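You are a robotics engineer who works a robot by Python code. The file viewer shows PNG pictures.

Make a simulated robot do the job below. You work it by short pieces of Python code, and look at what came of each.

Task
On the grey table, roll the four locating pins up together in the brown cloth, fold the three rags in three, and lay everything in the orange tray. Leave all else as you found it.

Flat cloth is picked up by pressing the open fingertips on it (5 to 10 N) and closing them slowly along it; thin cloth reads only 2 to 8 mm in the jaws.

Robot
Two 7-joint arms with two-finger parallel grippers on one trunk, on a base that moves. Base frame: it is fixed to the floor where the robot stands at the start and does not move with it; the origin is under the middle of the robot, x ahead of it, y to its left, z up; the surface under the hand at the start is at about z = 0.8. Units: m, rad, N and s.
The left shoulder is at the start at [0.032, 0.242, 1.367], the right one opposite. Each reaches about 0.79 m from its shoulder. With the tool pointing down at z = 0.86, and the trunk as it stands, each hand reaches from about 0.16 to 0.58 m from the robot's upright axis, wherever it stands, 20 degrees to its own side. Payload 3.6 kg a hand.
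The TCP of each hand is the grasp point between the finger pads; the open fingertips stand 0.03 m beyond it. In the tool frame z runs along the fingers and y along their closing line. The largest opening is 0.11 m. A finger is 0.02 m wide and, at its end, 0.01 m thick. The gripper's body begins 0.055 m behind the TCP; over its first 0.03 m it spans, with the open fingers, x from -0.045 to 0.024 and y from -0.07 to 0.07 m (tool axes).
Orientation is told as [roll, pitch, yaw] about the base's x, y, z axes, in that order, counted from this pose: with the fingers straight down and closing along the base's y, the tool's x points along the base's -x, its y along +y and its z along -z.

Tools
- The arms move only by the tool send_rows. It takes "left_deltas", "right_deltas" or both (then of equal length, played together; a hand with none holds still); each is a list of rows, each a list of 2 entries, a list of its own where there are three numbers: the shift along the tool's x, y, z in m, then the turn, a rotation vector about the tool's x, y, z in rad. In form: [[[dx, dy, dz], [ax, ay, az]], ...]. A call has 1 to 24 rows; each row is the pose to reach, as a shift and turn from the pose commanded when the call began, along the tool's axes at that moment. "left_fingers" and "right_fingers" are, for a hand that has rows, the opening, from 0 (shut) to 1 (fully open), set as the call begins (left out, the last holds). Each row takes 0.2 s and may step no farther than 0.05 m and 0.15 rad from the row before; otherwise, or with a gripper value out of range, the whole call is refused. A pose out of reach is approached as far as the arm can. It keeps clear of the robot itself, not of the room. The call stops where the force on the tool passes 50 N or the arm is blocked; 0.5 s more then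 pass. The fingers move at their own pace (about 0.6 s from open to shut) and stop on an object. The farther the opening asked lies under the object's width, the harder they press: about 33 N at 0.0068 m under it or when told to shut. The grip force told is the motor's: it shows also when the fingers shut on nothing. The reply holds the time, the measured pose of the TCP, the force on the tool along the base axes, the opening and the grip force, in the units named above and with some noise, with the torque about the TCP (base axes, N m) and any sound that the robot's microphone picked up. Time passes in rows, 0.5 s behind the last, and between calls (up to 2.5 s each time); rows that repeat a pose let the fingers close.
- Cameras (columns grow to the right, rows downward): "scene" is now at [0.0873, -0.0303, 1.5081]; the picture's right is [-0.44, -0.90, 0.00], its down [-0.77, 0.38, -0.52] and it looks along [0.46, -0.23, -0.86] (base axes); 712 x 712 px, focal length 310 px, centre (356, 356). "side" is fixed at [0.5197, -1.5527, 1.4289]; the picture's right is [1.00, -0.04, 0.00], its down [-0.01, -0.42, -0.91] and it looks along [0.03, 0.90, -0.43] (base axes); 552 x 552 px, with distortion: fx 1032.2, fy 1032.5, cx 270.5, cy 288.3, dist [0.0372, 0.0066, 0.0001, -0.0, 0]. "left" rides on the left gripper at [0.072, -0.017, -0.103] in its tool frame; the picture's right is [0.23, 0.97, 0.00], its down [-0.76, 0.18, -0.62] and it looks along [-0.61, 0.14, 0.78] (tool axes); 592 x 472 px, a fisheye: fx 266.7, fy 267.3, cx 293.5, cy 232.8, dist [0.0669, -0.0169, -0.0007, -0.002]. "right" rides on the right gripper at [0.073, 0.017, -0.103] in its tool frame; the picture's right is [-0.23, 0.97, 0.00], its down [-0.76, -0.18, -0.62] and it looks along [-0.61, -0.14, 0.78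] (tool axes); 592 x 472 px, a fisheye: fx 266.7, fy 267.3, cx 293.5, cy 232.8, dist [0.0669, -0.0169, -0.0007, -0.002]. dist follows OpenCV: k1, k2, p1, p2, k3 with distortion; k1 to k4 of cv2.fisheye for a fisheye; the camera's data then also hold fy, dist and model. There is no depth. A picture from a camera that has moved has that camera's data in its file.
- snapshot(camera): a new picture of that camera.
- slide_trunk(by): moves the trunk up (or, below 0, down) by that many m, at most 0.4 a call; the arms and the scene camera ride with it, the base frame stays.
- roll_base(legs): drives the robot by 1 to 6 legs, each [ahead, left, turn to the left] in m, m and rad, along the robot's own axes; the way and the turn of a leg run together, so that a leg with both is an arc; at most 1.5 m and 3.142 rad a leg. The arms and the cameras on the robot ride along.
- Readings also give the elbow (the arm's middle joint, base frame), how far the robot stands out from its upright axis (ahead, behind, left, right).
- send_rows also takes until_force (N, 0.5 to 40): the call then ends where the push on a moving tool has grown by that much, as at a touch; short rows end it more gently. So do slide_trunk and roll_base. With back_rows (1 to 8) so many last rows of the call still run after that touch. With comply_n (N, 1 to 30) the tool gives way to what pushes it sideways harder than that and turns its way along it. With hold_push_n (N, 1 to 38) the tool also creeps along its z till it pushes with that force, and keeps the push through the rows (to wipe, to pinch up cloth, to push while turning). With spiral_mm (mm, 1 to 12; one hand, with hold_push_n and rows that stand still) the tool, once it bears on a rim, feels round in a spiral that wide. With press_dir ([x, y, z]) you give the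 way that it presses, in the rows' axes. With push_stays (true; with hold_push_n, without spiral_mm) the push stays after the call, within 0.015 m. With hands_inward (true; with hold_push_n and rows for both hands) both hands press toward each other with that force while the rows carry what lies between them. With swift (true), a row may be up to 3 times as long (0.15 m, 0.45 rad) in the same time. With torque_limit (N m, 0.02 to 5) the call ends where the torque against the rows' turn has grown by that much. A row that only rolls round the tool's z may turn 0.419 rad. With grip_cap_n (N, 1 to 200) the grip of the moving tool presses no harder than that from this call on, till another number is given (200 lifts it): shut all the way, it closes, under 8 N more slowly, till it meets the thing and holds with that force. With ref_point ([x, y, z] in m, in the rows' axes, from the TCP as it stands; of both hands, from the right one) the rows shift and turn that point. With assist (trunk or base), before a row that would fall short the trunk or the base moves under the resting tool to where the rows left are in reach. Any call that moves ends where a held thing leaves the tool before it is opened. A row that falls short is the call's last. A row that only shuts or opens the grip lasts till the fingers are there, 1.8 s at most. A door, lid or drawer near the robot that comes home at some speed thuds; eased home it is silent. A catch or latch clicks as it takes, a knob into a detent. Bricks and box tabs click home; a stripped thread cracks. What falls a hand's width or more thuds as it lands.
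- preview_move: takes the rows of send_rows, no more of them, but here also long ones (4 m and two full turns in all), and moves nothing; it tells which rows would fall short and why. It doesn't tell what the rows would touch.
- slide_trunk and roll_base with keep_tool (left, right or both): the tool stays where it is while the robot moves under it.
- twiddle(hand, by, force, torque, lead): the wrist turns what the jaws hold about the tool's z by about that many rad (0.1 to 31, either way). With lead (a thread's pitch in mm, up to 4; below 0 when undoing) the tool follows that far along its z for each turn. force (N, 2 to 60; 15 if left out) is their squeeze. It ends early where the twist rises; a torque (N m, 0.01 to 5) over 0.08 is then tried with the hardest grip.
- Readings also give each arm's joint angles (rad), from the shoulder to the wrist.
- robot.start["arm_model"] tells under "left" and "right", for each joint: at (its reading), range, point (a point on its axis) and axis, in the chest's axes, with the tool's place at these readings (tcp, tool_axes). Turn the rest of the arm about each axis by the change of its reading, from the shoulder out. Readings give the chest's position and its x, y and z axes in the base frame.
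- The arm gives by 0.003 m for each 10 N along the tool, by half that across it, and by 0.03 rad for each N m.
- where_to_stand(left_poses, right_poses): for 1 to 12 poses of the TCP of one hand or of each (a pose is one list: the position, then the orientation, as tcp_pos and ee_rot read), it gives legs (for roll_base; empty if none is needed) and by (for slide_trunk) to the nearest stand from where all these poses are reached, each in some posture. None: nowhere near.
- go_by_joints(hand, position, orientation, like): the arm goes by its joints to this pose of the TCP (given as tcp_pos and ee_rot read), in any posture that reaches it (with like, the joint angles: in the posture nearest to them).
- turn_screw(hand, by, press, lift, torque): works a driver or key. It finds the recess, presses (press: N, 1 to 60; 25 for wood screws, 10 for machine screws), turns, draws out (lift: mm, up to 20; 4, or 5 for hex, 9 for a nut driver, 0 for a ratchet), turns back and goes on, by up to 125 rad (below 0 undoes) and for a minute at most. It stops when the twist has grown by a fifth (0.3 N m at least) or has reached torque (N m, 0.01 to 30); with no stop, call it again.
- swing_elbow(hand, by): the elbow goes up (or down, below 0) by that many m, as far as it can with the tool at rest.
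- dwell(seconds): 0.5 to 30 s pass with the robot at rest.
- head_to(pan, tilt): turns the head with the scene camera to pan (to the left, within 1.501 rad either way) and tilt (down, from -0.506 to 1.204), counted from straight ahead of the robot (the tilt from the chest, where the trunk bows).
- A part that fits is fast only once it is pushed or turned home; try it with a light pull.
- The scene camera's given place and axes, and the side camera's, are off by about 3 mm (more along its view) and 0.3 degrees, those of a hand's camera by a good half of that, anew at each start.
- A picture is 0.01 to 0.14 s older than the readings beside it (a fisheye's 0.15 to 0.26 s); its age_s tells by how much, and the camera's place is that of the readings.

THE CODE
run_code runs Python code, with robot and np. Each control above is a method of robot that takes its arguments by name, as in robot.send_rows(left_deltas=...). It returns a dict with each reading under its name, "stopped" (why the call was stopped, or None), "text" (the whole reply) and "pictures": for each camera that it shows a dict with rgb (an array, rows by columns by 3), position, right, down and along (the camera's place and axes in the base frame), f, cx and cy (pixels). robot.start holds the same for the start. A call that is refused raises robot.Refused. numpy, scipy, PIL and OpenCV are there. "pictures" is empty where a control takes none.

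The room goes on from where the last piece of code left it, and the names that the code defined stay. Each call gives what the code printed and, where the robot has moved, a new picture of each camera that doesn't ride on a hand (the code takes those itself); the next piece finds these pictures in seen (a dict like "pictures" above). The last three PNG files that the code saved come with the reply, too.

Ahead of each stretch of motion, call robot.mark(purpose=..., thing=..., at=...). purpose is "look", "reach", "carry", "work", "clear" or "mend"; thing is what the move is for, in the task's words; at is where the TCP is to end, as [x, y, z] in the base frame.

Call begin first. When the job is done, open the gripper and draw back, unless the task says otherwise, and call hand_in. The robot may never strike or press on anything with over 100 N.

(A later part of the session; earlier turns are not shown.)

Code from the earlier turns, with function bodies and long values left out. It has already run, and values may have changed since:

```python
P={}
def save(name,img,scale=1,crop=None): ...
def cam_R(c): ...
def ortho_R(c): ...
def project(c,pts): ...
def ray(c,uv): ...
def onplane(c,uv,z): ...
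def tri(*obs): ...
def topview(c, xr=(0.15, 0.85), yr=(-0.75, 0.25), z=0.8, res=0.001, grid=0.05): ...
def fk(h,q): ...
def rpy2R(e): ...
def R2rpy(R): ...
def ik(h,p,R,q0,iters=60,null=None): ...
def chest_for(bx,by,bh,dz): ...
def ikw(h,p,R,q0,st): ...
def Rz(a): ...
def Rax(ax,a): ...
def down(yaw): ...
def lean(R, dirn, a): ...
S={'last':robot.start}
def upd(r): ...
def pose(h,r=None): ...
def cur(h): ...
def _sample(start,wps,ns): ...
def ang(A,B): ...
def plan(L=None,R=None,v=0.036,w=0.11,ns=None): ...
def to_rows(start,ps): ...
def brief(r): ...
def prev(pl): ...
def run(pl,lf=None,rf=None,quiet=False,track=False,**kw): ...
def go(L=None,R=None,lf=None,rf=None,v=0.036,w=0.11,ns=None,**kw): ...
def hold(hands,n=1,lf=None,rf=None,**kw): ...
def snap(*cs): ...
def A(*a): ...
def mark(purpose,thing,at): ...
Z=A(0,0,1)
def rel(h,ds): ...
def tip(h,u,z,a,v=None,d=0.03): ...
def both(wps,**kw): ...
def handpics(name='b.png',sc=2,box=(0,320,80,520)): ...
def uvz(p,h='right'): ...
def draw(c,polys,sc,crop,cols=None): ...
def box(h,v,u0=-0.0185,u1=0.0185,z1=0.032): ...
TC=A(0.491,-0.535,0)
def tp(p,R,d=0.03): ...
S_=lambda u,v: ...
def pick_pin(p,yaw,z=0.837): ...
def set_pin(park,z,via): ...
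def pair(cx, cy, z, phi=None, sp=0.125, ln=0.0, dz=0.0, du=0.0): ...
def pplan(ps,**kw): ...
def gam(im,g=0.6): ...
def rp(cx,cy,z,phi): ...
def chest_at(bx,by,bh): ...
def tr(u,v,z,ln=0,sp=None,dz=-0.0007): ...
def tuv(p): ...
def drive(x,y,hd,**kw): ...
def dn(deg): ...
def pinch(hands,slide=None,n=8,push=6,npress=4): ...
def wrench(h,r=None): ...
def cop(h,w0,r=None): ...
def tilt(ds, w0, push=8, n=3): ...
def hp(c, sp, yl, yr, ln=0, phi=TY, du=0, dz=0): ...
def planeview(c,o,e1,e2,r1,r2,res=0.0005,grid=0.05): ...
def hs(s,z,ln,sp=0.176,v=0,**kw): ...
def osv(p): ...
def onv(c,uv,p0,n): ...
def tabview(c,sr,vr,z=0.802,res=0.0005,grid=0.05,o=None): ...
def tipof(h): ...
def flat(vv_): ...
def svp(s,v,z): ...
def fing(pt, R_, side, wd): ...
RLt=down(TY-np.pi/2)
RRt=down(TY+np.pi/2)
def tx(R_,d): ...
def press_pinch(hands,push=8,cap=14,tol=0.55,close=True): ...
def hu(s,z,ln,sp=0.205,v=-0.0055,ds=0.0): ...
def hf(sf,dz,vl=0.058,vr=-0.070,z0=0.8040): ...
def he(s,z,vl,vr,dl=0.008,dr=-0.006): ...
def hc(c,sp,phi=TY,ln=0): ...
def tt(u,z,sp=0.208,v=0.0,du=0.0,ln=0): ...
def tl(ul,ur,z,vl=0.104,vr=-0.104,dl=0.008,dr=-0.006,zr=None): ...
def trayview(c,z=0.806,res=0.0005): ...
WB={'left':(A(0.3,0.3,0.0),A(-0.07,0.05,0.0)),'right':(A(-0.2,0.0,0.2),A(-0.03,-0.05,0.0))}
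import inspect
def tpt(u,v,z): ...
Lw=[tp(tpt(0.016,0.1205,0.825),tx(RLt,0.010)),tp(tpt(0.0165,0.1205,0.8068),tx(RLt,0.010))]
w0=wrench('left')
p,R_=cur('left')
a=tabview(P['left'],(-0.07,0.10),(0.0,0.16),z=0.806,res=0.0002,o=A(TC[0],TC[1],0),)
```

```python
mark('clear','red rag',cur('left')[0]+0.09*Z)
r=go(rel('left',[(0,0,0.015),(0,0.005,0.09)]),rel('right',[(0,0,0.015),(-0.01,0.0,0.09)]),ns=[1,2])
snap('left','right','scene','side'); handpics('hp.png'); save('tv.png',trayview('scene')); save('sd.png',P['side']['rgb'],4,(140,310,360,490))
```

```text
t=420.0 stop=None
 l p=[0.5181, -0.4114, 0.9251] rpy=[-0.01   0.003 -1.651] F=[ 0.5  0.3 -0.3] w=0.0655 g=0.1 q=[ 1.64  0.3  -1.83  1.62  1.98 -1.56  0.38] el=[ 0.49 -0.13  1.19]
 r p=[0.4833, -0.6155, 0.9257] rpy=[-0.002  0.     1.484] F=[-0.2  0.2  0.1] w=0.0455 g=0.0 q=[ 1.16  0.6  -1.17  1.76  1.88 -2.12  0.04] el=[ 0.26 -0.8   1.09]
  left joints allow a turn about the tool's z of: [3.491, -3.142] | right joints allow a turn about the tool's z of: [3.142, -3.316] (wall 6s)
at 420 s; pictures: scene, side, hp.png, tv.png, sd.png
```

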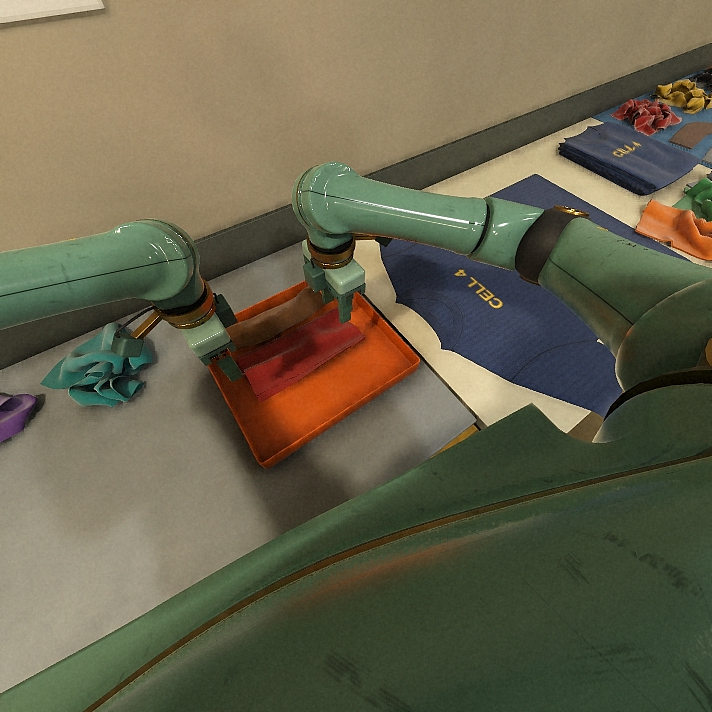

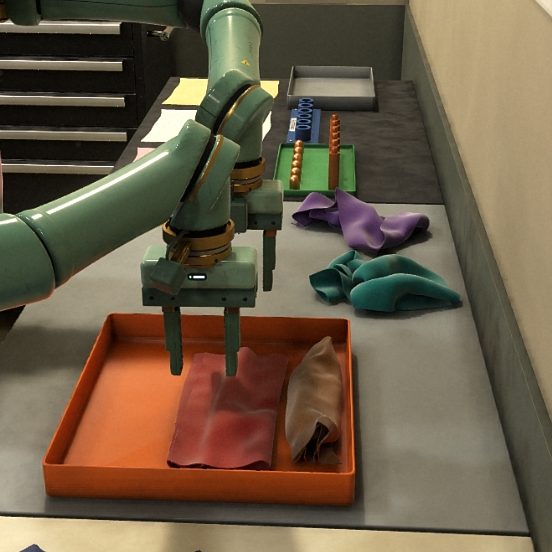

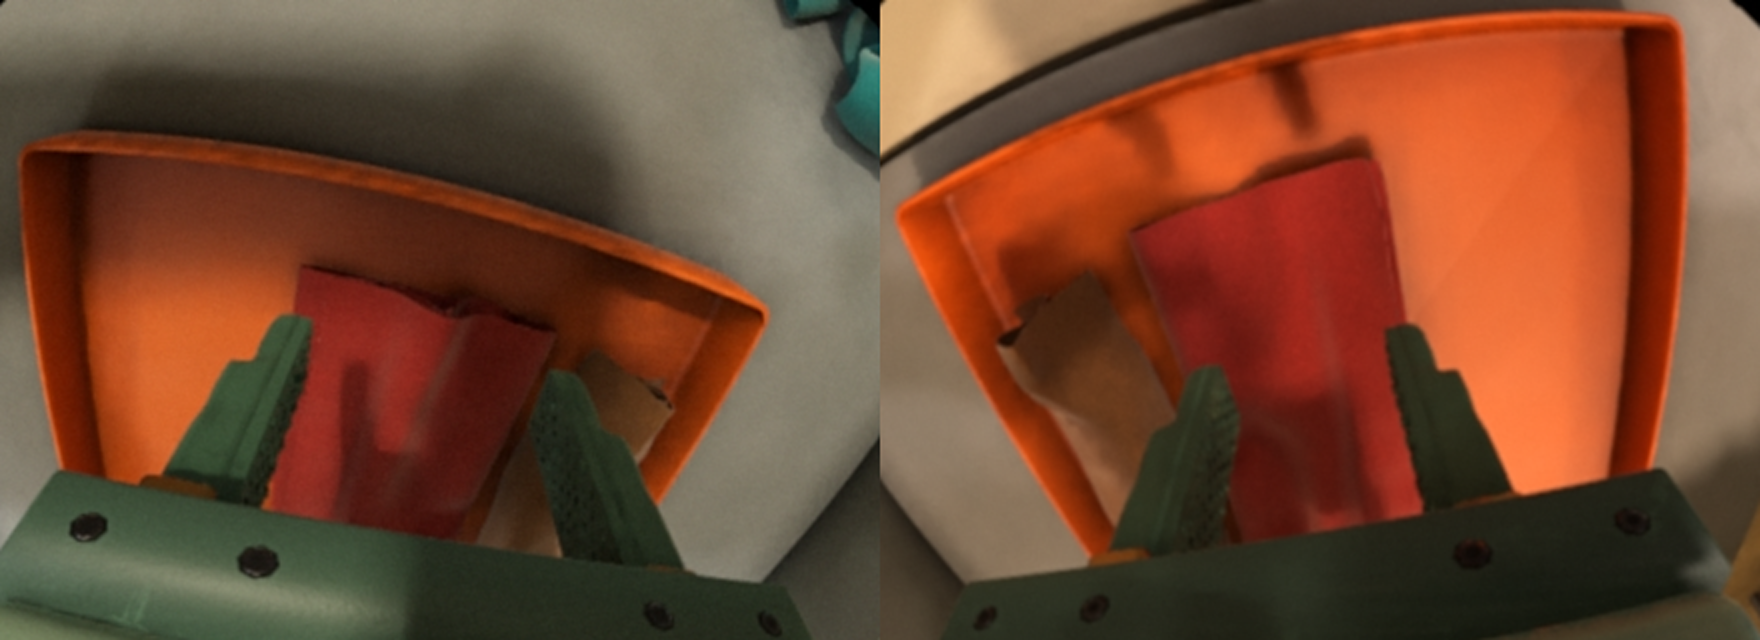

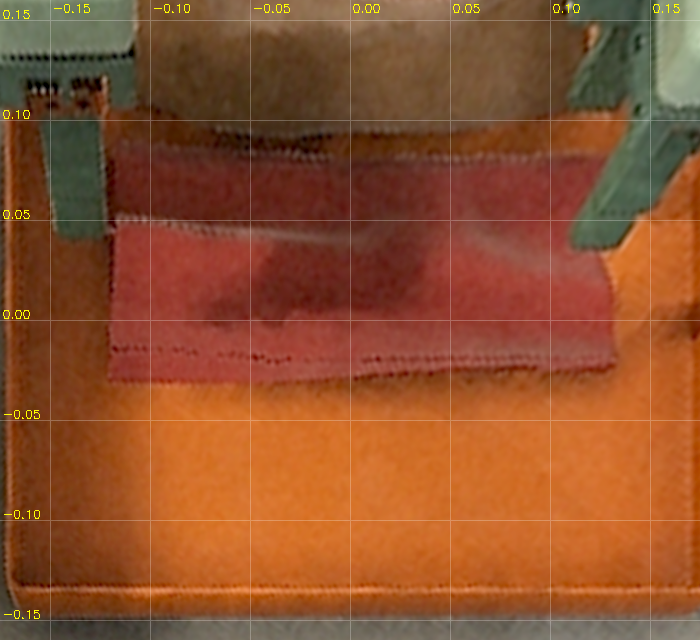

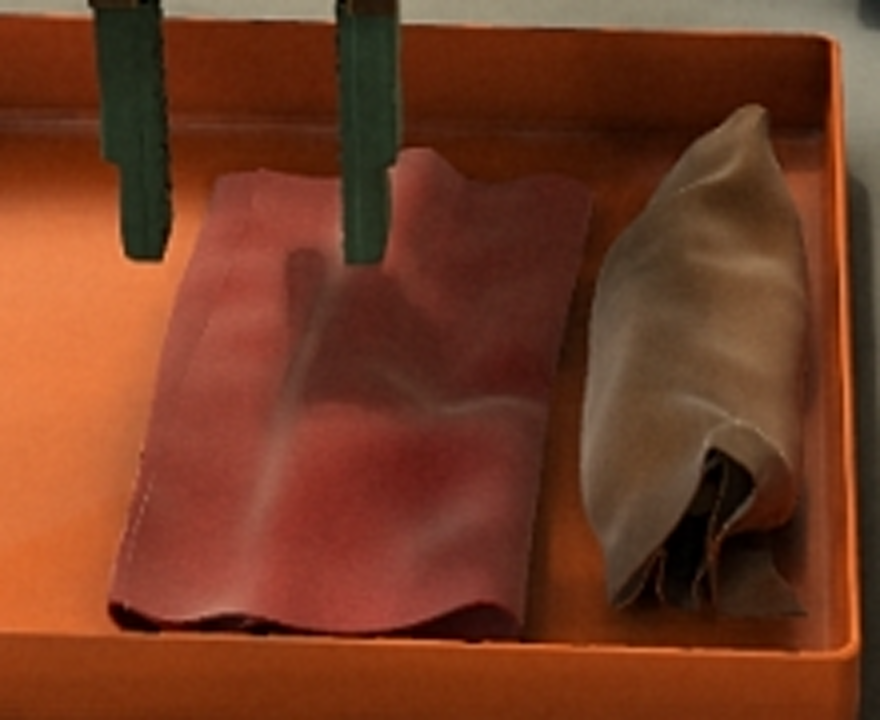

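```python
save('sc.png',gam(P['scene']['rgb'],0.8),7,(0,310,180,450))
save('sd.png',gam(P['side']['rgb'],0.7),7,(280,175,475,325))
save('l.png',gam(P['left']['rgb'],0.7),2)
print(S['last']['text'][:2500])
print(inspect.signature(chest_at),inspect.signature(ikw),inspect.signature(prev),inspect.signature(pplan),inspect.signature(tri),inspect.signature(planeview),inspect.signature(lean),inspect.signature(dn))
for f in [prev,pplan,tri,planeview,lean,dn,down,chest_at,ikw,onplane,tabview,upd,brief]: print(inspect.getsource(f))
print(RLt,RRt)
```

```text
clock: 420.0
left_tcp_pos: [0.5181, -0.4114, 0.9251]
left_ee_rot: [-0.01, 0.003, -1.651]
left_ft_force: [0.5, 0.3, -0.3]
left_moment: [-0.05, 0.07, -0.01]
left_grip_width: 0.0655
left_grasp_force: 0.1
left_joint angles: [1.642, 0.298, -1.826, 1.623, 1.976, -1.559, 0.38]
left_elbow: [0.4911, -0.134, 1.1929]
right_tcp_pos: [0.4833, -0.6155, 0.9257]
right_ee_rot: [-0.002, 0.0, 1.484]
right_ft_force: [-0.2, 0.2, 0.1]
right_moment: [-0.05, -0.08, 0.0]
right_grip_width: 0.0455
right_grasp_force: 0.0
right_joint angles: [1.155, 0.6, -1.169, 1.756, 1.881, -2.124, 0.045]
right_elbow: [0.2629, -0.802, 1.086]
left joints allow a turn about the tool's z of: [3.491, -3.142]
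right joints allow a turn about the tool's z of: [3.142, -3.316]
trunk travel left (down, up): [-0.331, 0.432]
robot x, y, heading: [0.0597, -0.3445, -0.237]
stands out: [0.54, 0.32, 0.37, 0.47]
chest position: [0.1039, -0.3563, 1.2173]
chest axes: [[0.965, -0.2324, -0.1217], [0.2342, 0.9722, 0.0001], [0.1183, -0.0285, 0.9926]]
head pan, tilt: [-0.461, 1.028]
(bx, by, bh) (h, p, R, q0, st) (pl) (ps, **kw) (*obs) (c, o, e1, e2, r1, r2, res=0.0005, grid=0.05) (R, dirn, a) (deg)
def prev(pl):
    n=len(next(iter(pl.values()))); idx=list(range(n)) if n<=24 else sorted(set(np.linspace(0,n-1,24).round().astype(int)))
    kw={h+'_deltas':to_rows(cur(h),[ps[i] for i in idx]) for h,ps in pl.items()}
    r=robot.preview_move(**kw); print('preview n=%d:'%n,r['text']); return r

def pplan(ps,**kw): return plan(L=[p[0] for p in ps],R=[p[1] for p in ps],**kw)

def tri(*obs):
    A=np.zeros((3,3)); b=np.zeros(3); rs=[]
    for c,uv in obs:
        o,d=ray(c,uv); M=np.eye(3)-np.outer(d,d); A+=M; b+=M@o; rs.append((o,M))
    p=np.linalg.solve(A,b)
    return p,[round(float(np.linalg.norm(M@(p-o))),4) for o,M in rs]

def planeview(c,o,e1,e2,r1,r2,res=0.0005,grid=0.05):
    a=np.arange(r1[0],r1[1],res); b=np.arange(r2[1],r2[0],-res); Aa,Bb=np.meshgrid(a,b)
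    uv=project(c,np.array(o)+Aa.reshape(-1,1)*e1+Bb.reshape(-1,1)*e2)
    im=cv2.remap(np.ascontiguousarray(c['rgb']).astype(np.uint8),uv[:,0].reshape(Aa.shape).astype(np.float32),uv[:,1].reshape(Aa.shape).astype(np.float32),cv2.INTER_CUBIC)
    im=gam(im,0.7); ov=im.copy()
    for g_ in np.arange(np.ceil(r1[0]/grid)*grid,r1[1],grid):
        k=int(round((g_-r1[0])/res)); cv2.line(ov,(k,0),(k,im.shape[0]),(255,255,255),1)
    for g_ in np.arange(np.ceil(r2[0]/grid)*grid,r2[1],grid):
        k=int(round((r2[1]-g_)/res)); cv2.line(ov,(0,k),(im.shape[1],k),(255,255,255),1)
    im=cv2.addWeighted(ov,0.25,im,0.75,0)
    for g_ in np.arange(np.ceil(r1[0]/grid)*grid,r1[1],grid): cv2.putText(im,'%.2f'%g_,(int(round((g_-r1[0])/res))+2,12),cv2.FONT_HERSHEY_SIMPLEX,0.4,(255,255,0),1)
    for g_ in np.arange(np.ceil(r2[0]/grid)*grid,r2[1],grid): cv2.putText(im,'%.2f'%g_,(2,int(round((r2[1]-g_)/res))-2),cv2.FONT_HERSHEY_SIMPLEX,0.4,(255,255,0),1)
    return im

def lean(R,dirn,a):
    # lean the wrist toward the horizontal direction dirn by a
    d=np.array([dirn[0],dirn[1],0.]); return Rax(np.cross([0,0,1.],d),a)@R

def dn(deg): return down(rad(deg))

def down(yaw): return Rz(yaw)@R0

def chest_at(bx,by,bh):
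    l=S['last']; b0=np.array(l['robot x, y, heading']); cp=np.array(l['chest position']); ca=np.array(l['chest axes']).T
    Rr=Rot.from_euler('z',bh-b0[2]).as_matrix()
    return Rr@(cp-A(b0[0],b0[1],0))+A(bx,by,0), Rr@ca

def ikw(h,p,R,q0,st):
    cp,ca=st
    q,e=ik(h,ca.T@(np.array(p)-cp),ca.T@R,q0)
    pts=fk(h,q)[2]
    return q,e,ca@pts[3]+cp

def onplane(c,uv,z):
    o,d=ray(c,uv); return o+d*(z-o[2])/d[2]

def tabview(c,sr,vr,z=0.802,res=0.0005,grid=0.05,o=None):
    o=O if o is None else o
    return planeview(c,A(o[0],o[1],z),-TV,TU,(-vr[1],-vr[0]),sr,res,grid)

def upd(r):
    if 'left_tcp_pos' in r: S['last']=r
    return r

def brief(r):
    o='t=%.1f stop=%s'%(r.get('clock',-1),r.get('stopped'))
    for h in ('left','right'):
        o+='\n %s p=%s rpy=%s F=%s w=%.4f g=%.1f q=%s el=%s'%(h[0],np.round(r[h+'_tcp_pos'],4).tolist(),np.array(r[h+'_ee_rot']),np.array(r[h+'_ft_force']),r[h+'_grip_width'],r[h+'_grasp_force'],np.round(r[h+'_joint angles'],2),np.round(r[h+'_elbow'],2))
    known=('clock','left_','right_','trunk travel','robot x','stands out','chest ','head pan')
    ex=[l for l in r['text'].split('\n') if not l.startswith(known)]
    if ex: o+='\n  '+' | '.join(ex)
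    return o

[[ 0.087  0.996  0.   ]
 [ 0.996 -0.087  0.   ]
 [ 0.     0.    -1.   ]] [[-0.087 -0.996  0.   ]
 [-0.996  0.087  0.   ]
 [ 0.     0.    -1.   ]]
at 420 s; pictures: sc.png, sd.png, l.png
```

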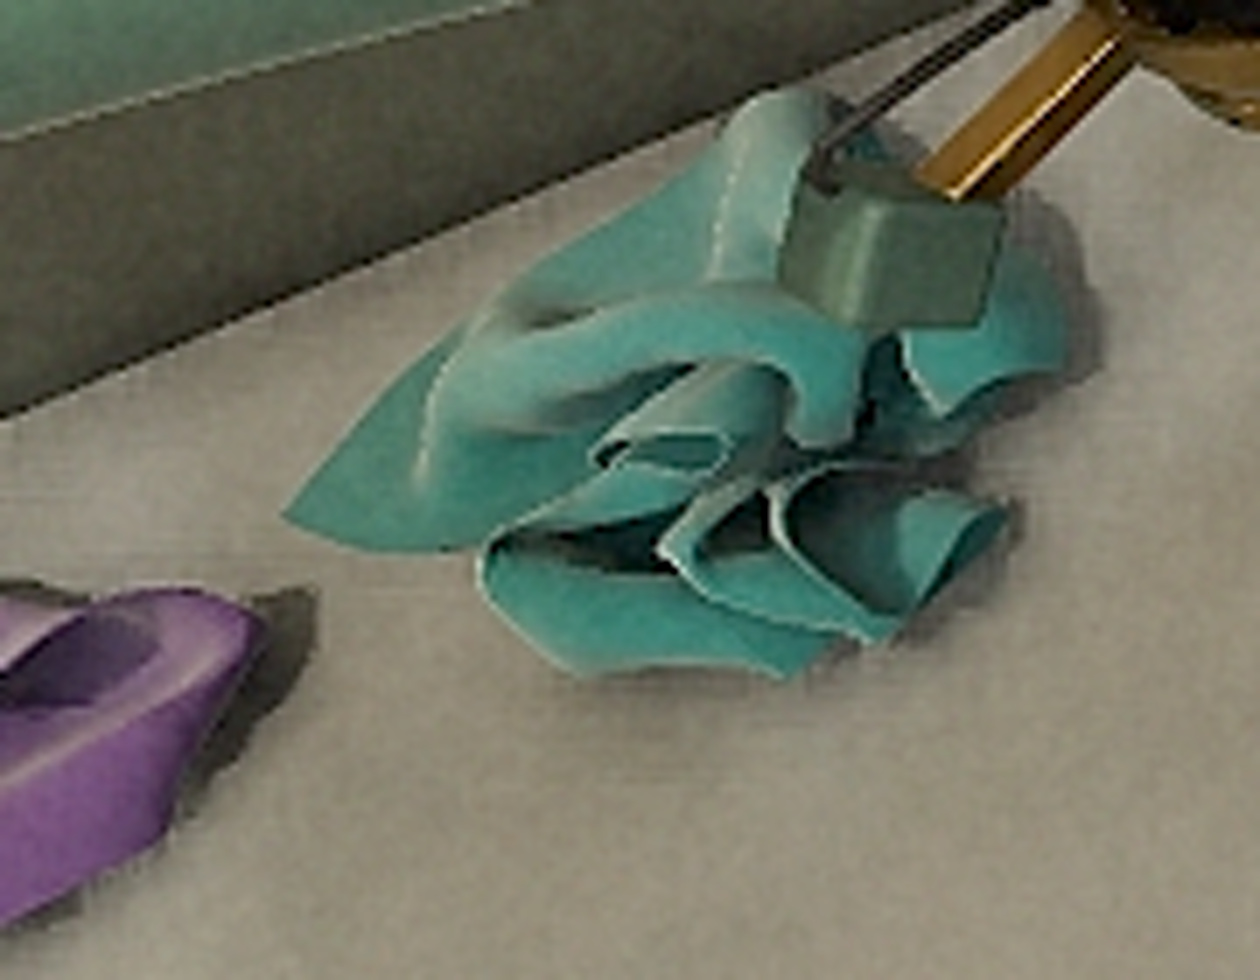

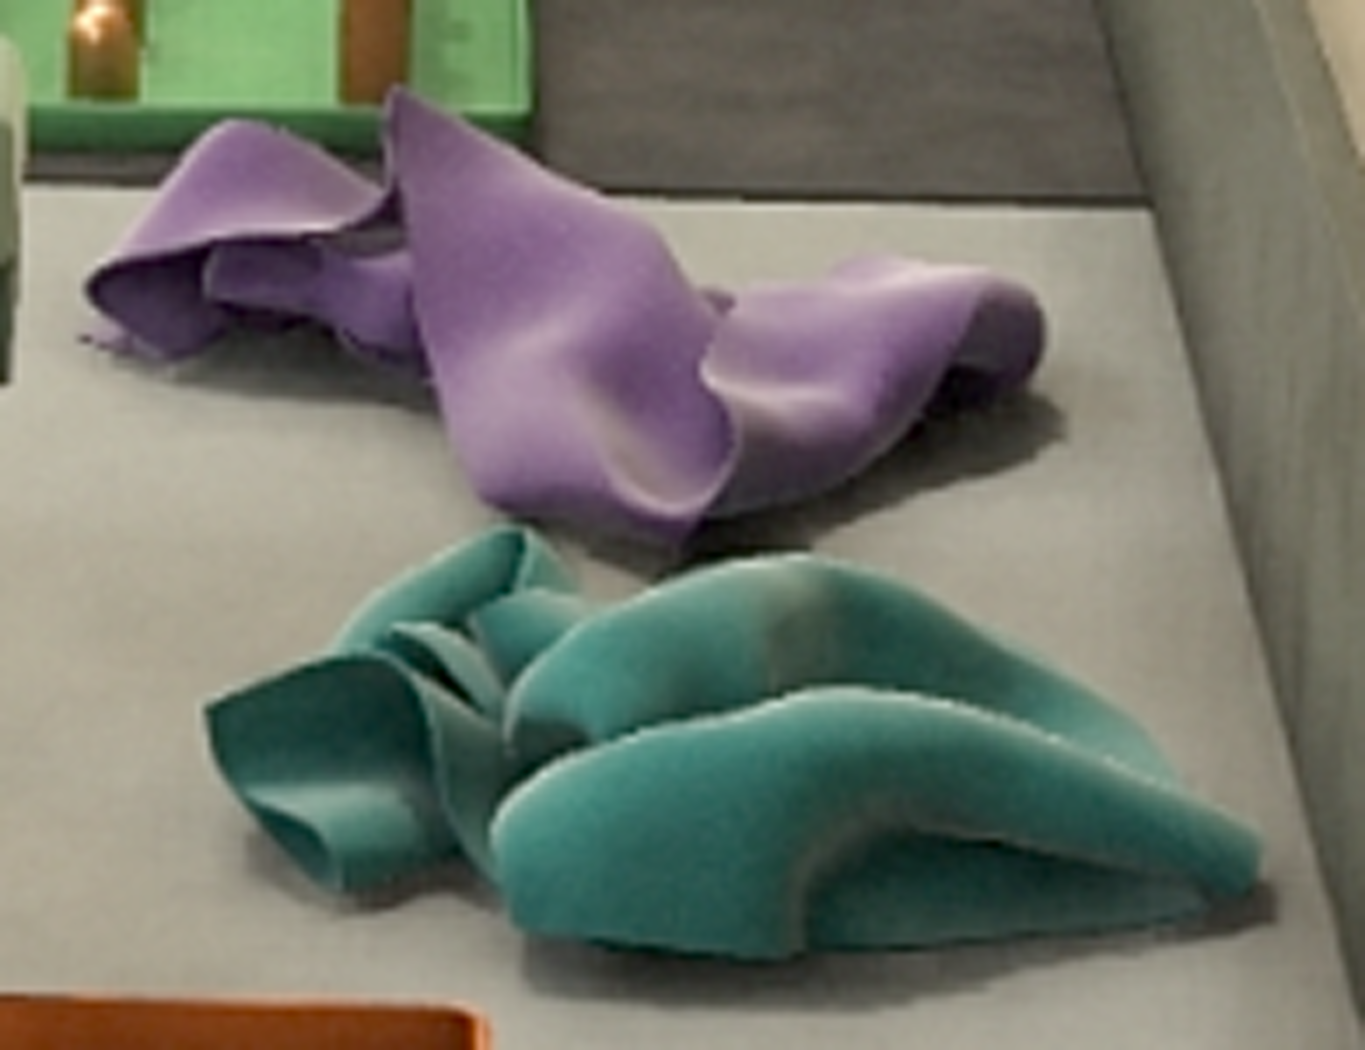

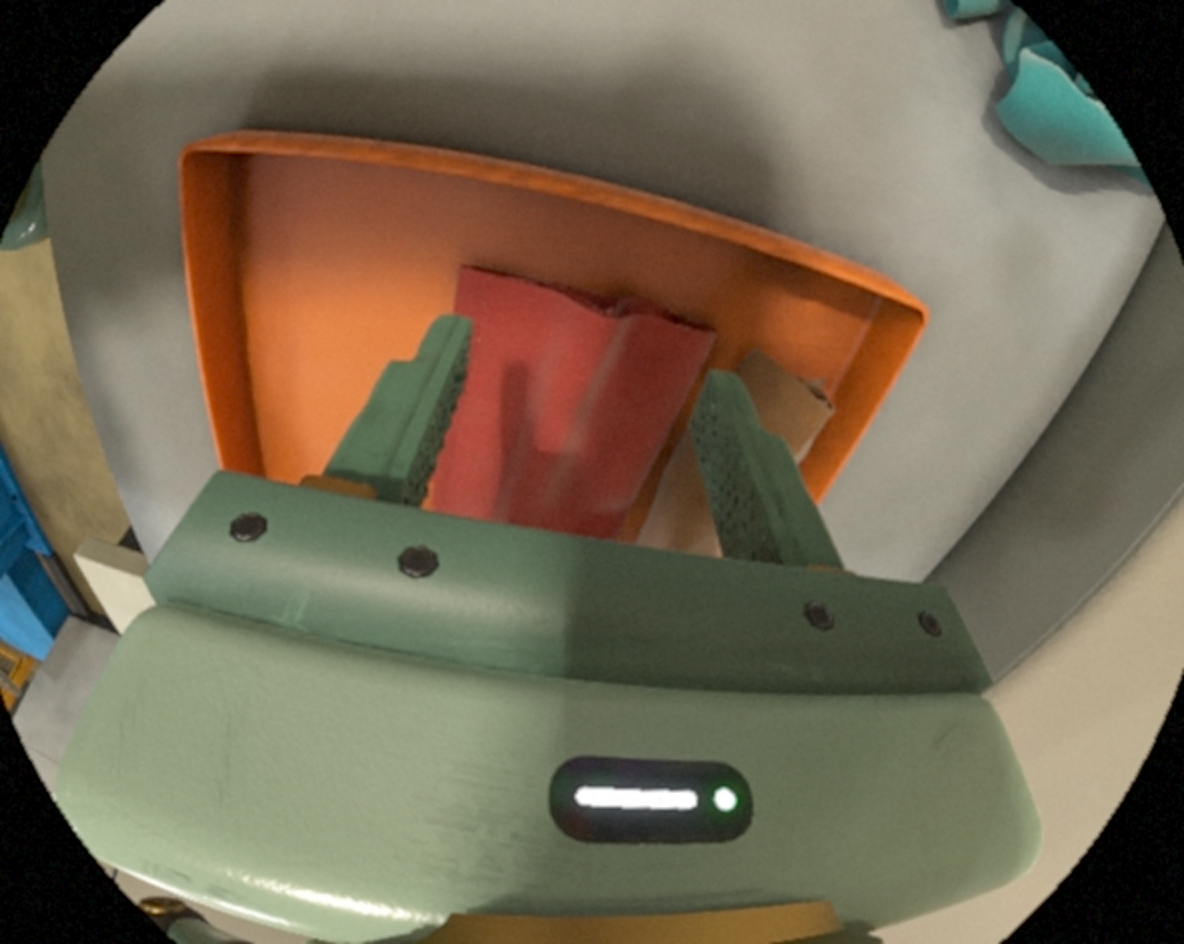

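```python
mark('reach','teal rag',A(0.56,-0.235,0.925))
r=drive(0.10,-0.235,-0.09)
r=upd(robot.head_to(pan=0.0,tilt=0.85))
snap('scene','left','right','side')
save('sc.png',gam(P['scene']['rgb'],0.8),4,(180,170,460,400))
save('l.png',gam(P['left']['rgb'],0.7),2)
```

```text
t=421.7 stop=None
 l p=[0.5628, -0.2388, 0.925] rpy=[-0.014  0.004 -1.508] F=[0.  0.1 0.2] w=0.0655 g=0.1 q=[ 1.64  0.3  -1.83  1.62  1.98 -1.56  0.38] el=[0.5  0.03 1.19]
 r p=[0.5578, -0.4456, 0.9258] rpy=[-0.002  0.     1.628] F=[-0.2 -0.1  0. ] w=0.0455 g=0.1 q=[ 1.16  0.6  -1.17  1.75  1.88 -2.13  0.04] el=[ 0.37 -0.66  1.09]
base [0.1017, -0.2418, -0.088]
at 423 s; pictures: scene, side, sc.png, l.png
```

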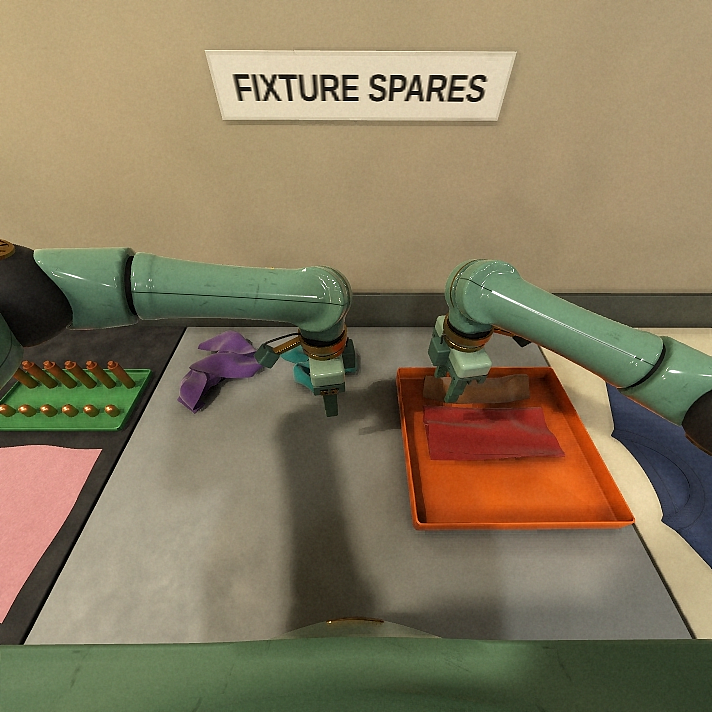

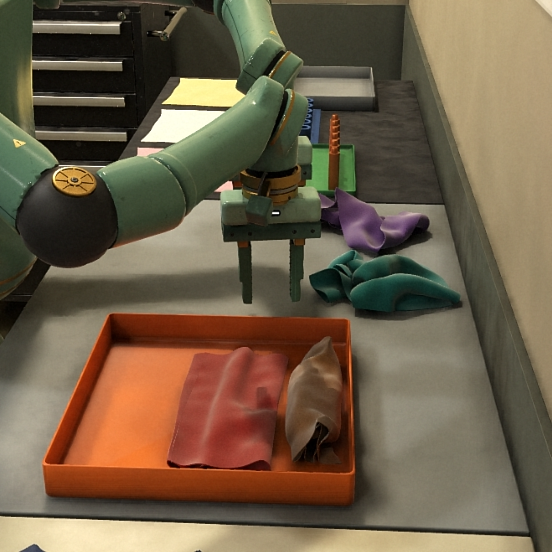

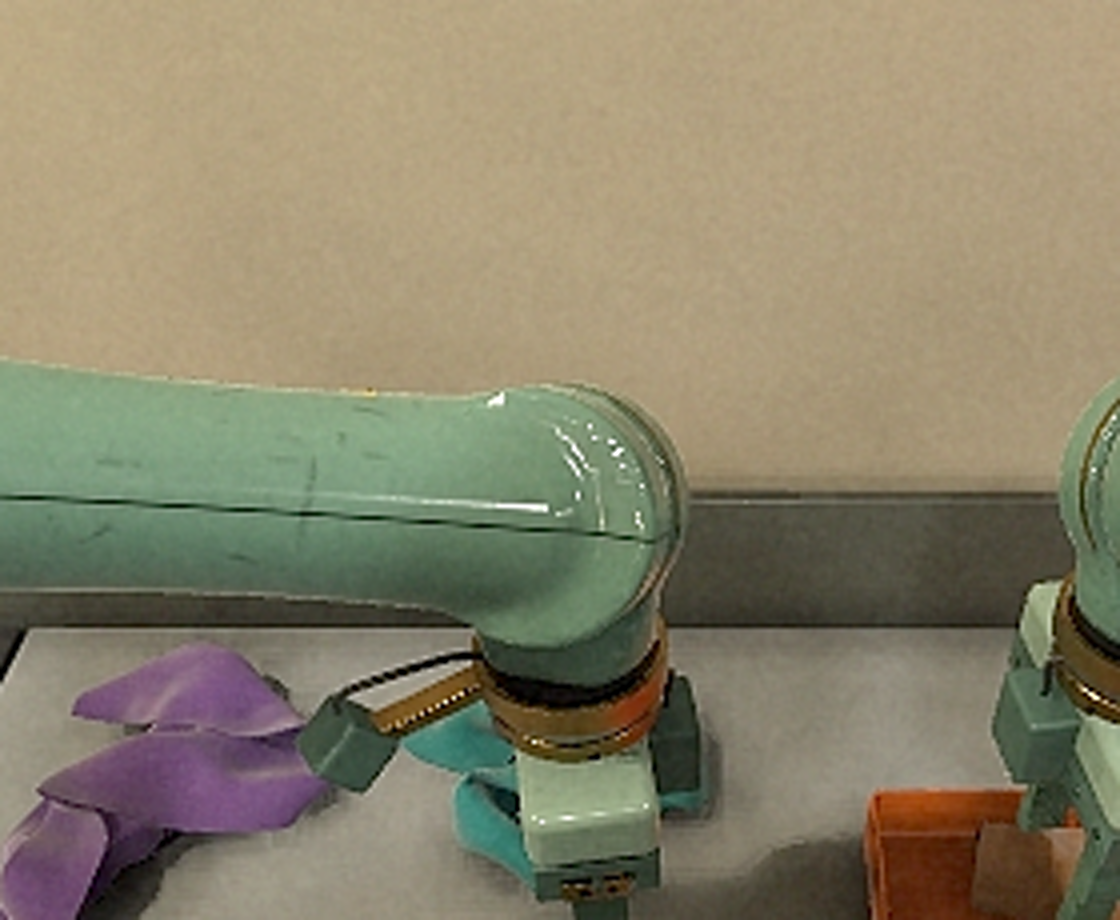

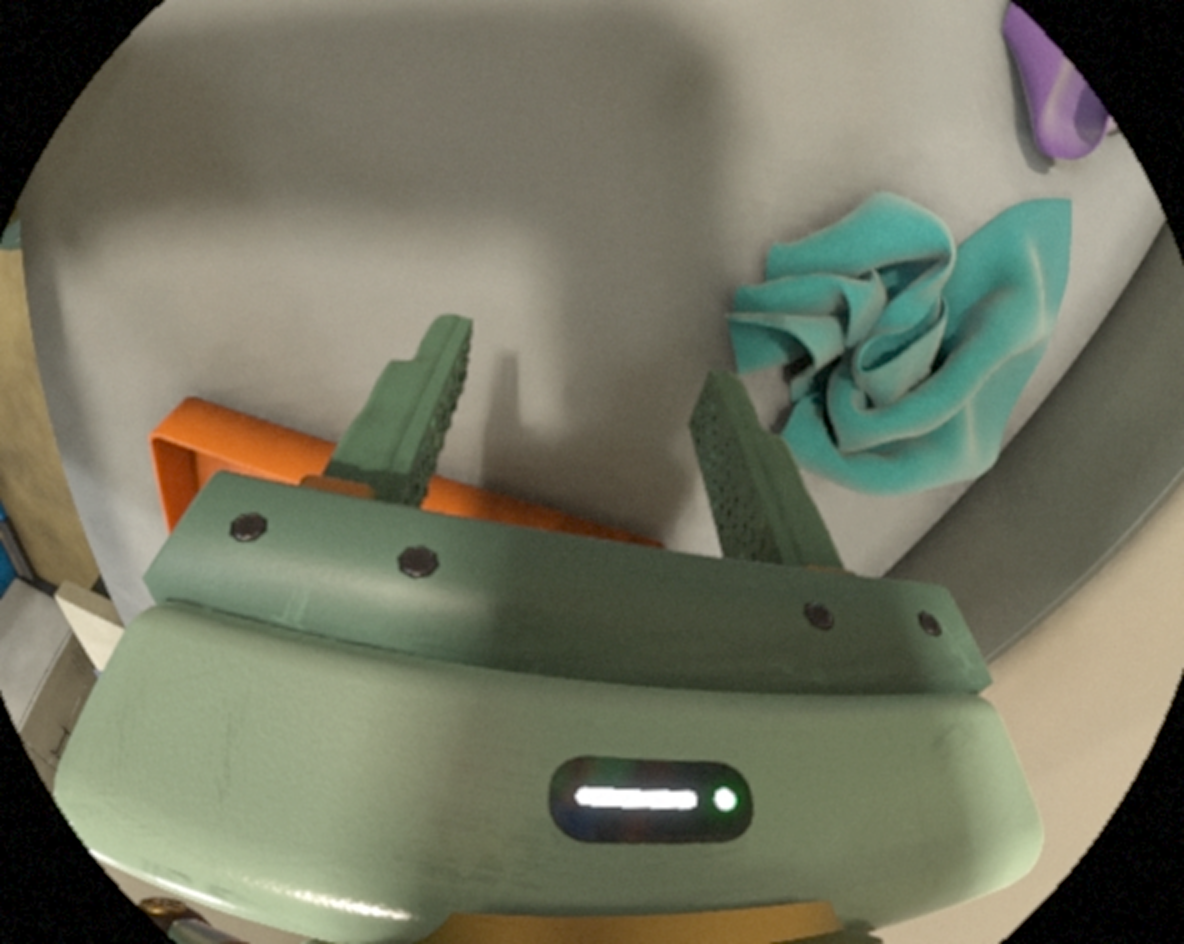

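```python
T0={k:P[k] for k in P}
# average a few frames against grain
def avg(cam,n=5):
    ims=[]
    for i in range(n):
        c=robot.snapshot(camera=cam)['pictures'][cam]; ims.append(np.asarray(c['rgb'],float))
    c=dict(c); c['rgb']=np.mean(ims,0); P[cam]=c; return c
avg('left'); T0['left']=P['left']
save('l.png',gam(P['left']['rgb'].astype(np.uint8),0.8),7,(350,85,550,260))
save('t.png',gam(topview(P['left'],(0.58,0.86),(-0.34,-0.05),z=0.805,res=0.0003),0.8))
```

```text
at 423 s; pictures: l.png, t.png
```

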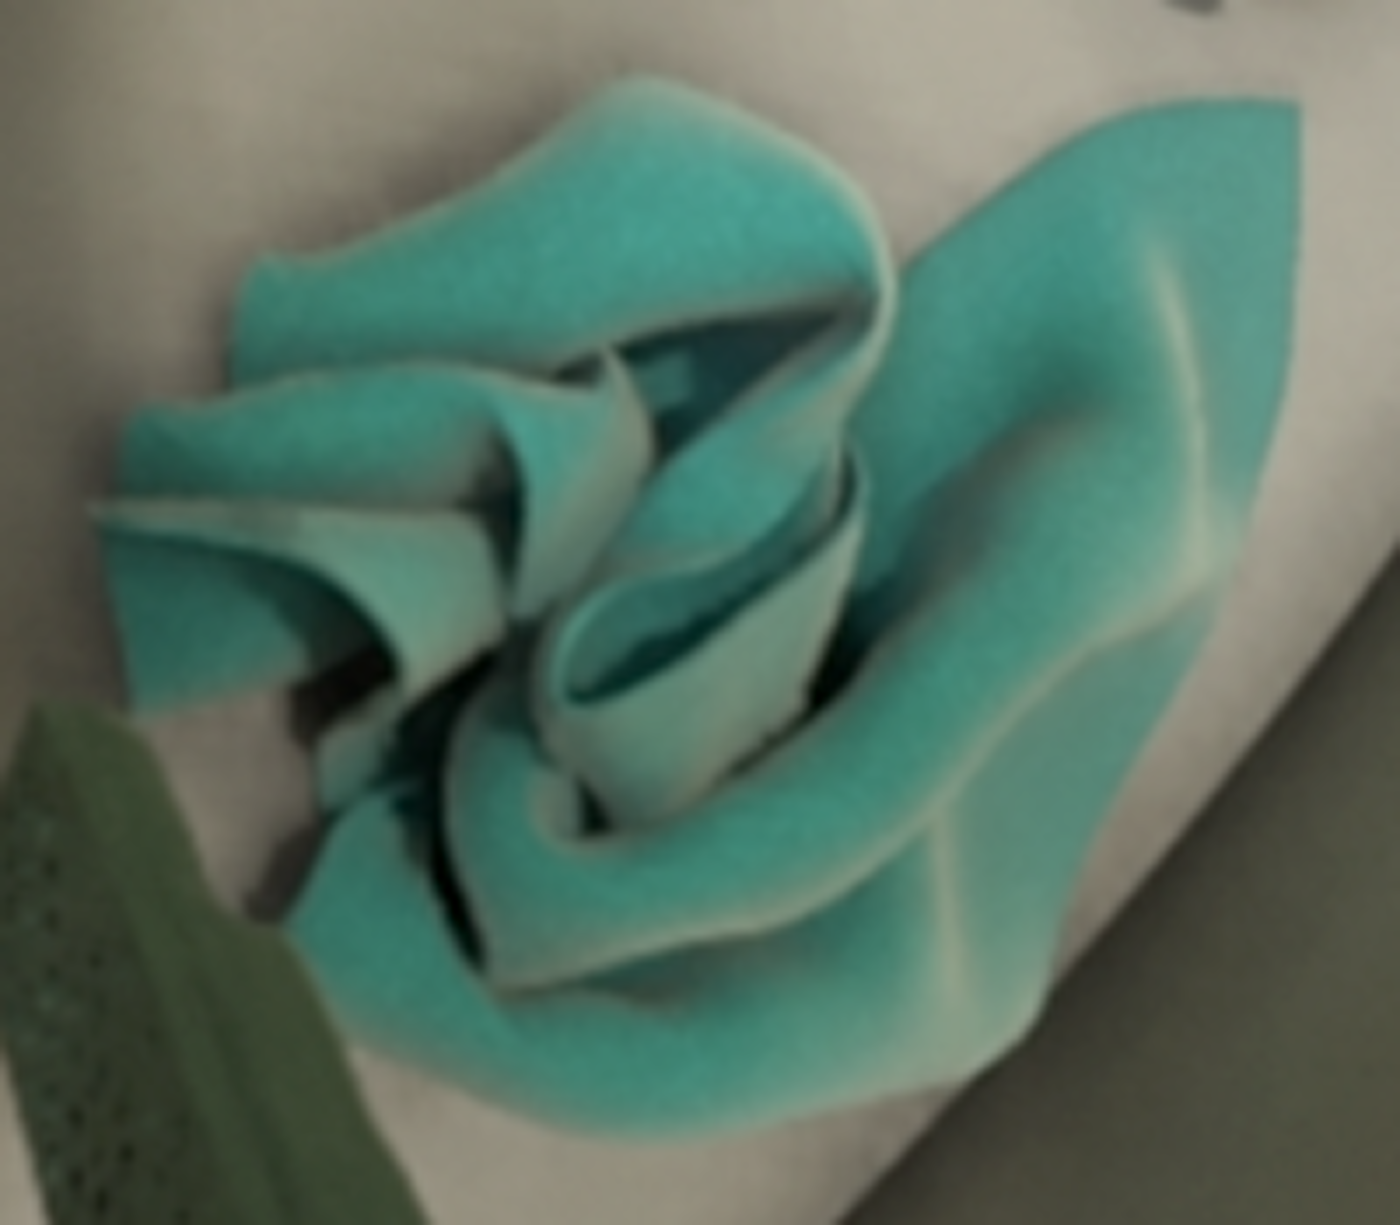

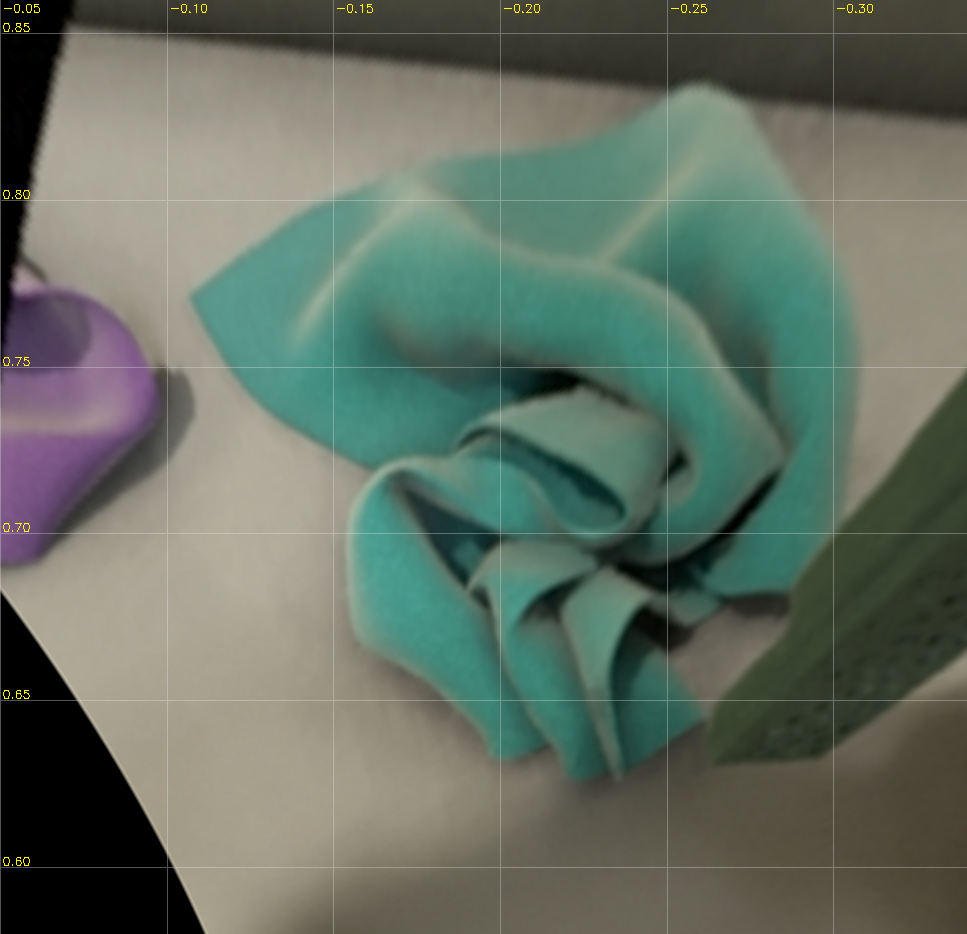

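```python
avg('side',3)
save('sd.png',gam(P['side']['rgb'].astype(np.uint8),0.6),14,(300,240,380,315))
L_=lambda x,y:(350+x/7-0.43,85+y/7-0.43)
S_=lambda x,y:(280+x/7-0.43,175+y/7-0.43)
print('K1',tri((P['left'],L_(92,512)),(P['side'],S_(205,710))))
print('top edge',tri((P['left'],L_(330,565)),(P['side'],S_(370,652))))
print('low pt',tri((P['left'],L_(132,712)),(P['side'],S_(335,890))))
print('far corner',onplane(P['left'],L_(1300,102),0.802))
print(P['left']['position'])
avg('right',3); save('r.png',gam(P['right']['rgb'].astype(np.uint8),0.7),2)
```

```text
K1 (array([ 0.62 , -0.23 ,  0.825]), [0.0005, 0.0005])
top edge (array([ 0.65 , -0.224,  0.833]), [0.0038, 0.0038])
low pt (array([ 0.645, -0.263,  0.801]), [0.001, 0.001])
far corner [ 0.774 -0.106  0.802]
[ 0.544 -0.167  1.03 ]
at 423 s; pictures: sd.png, r.png
```

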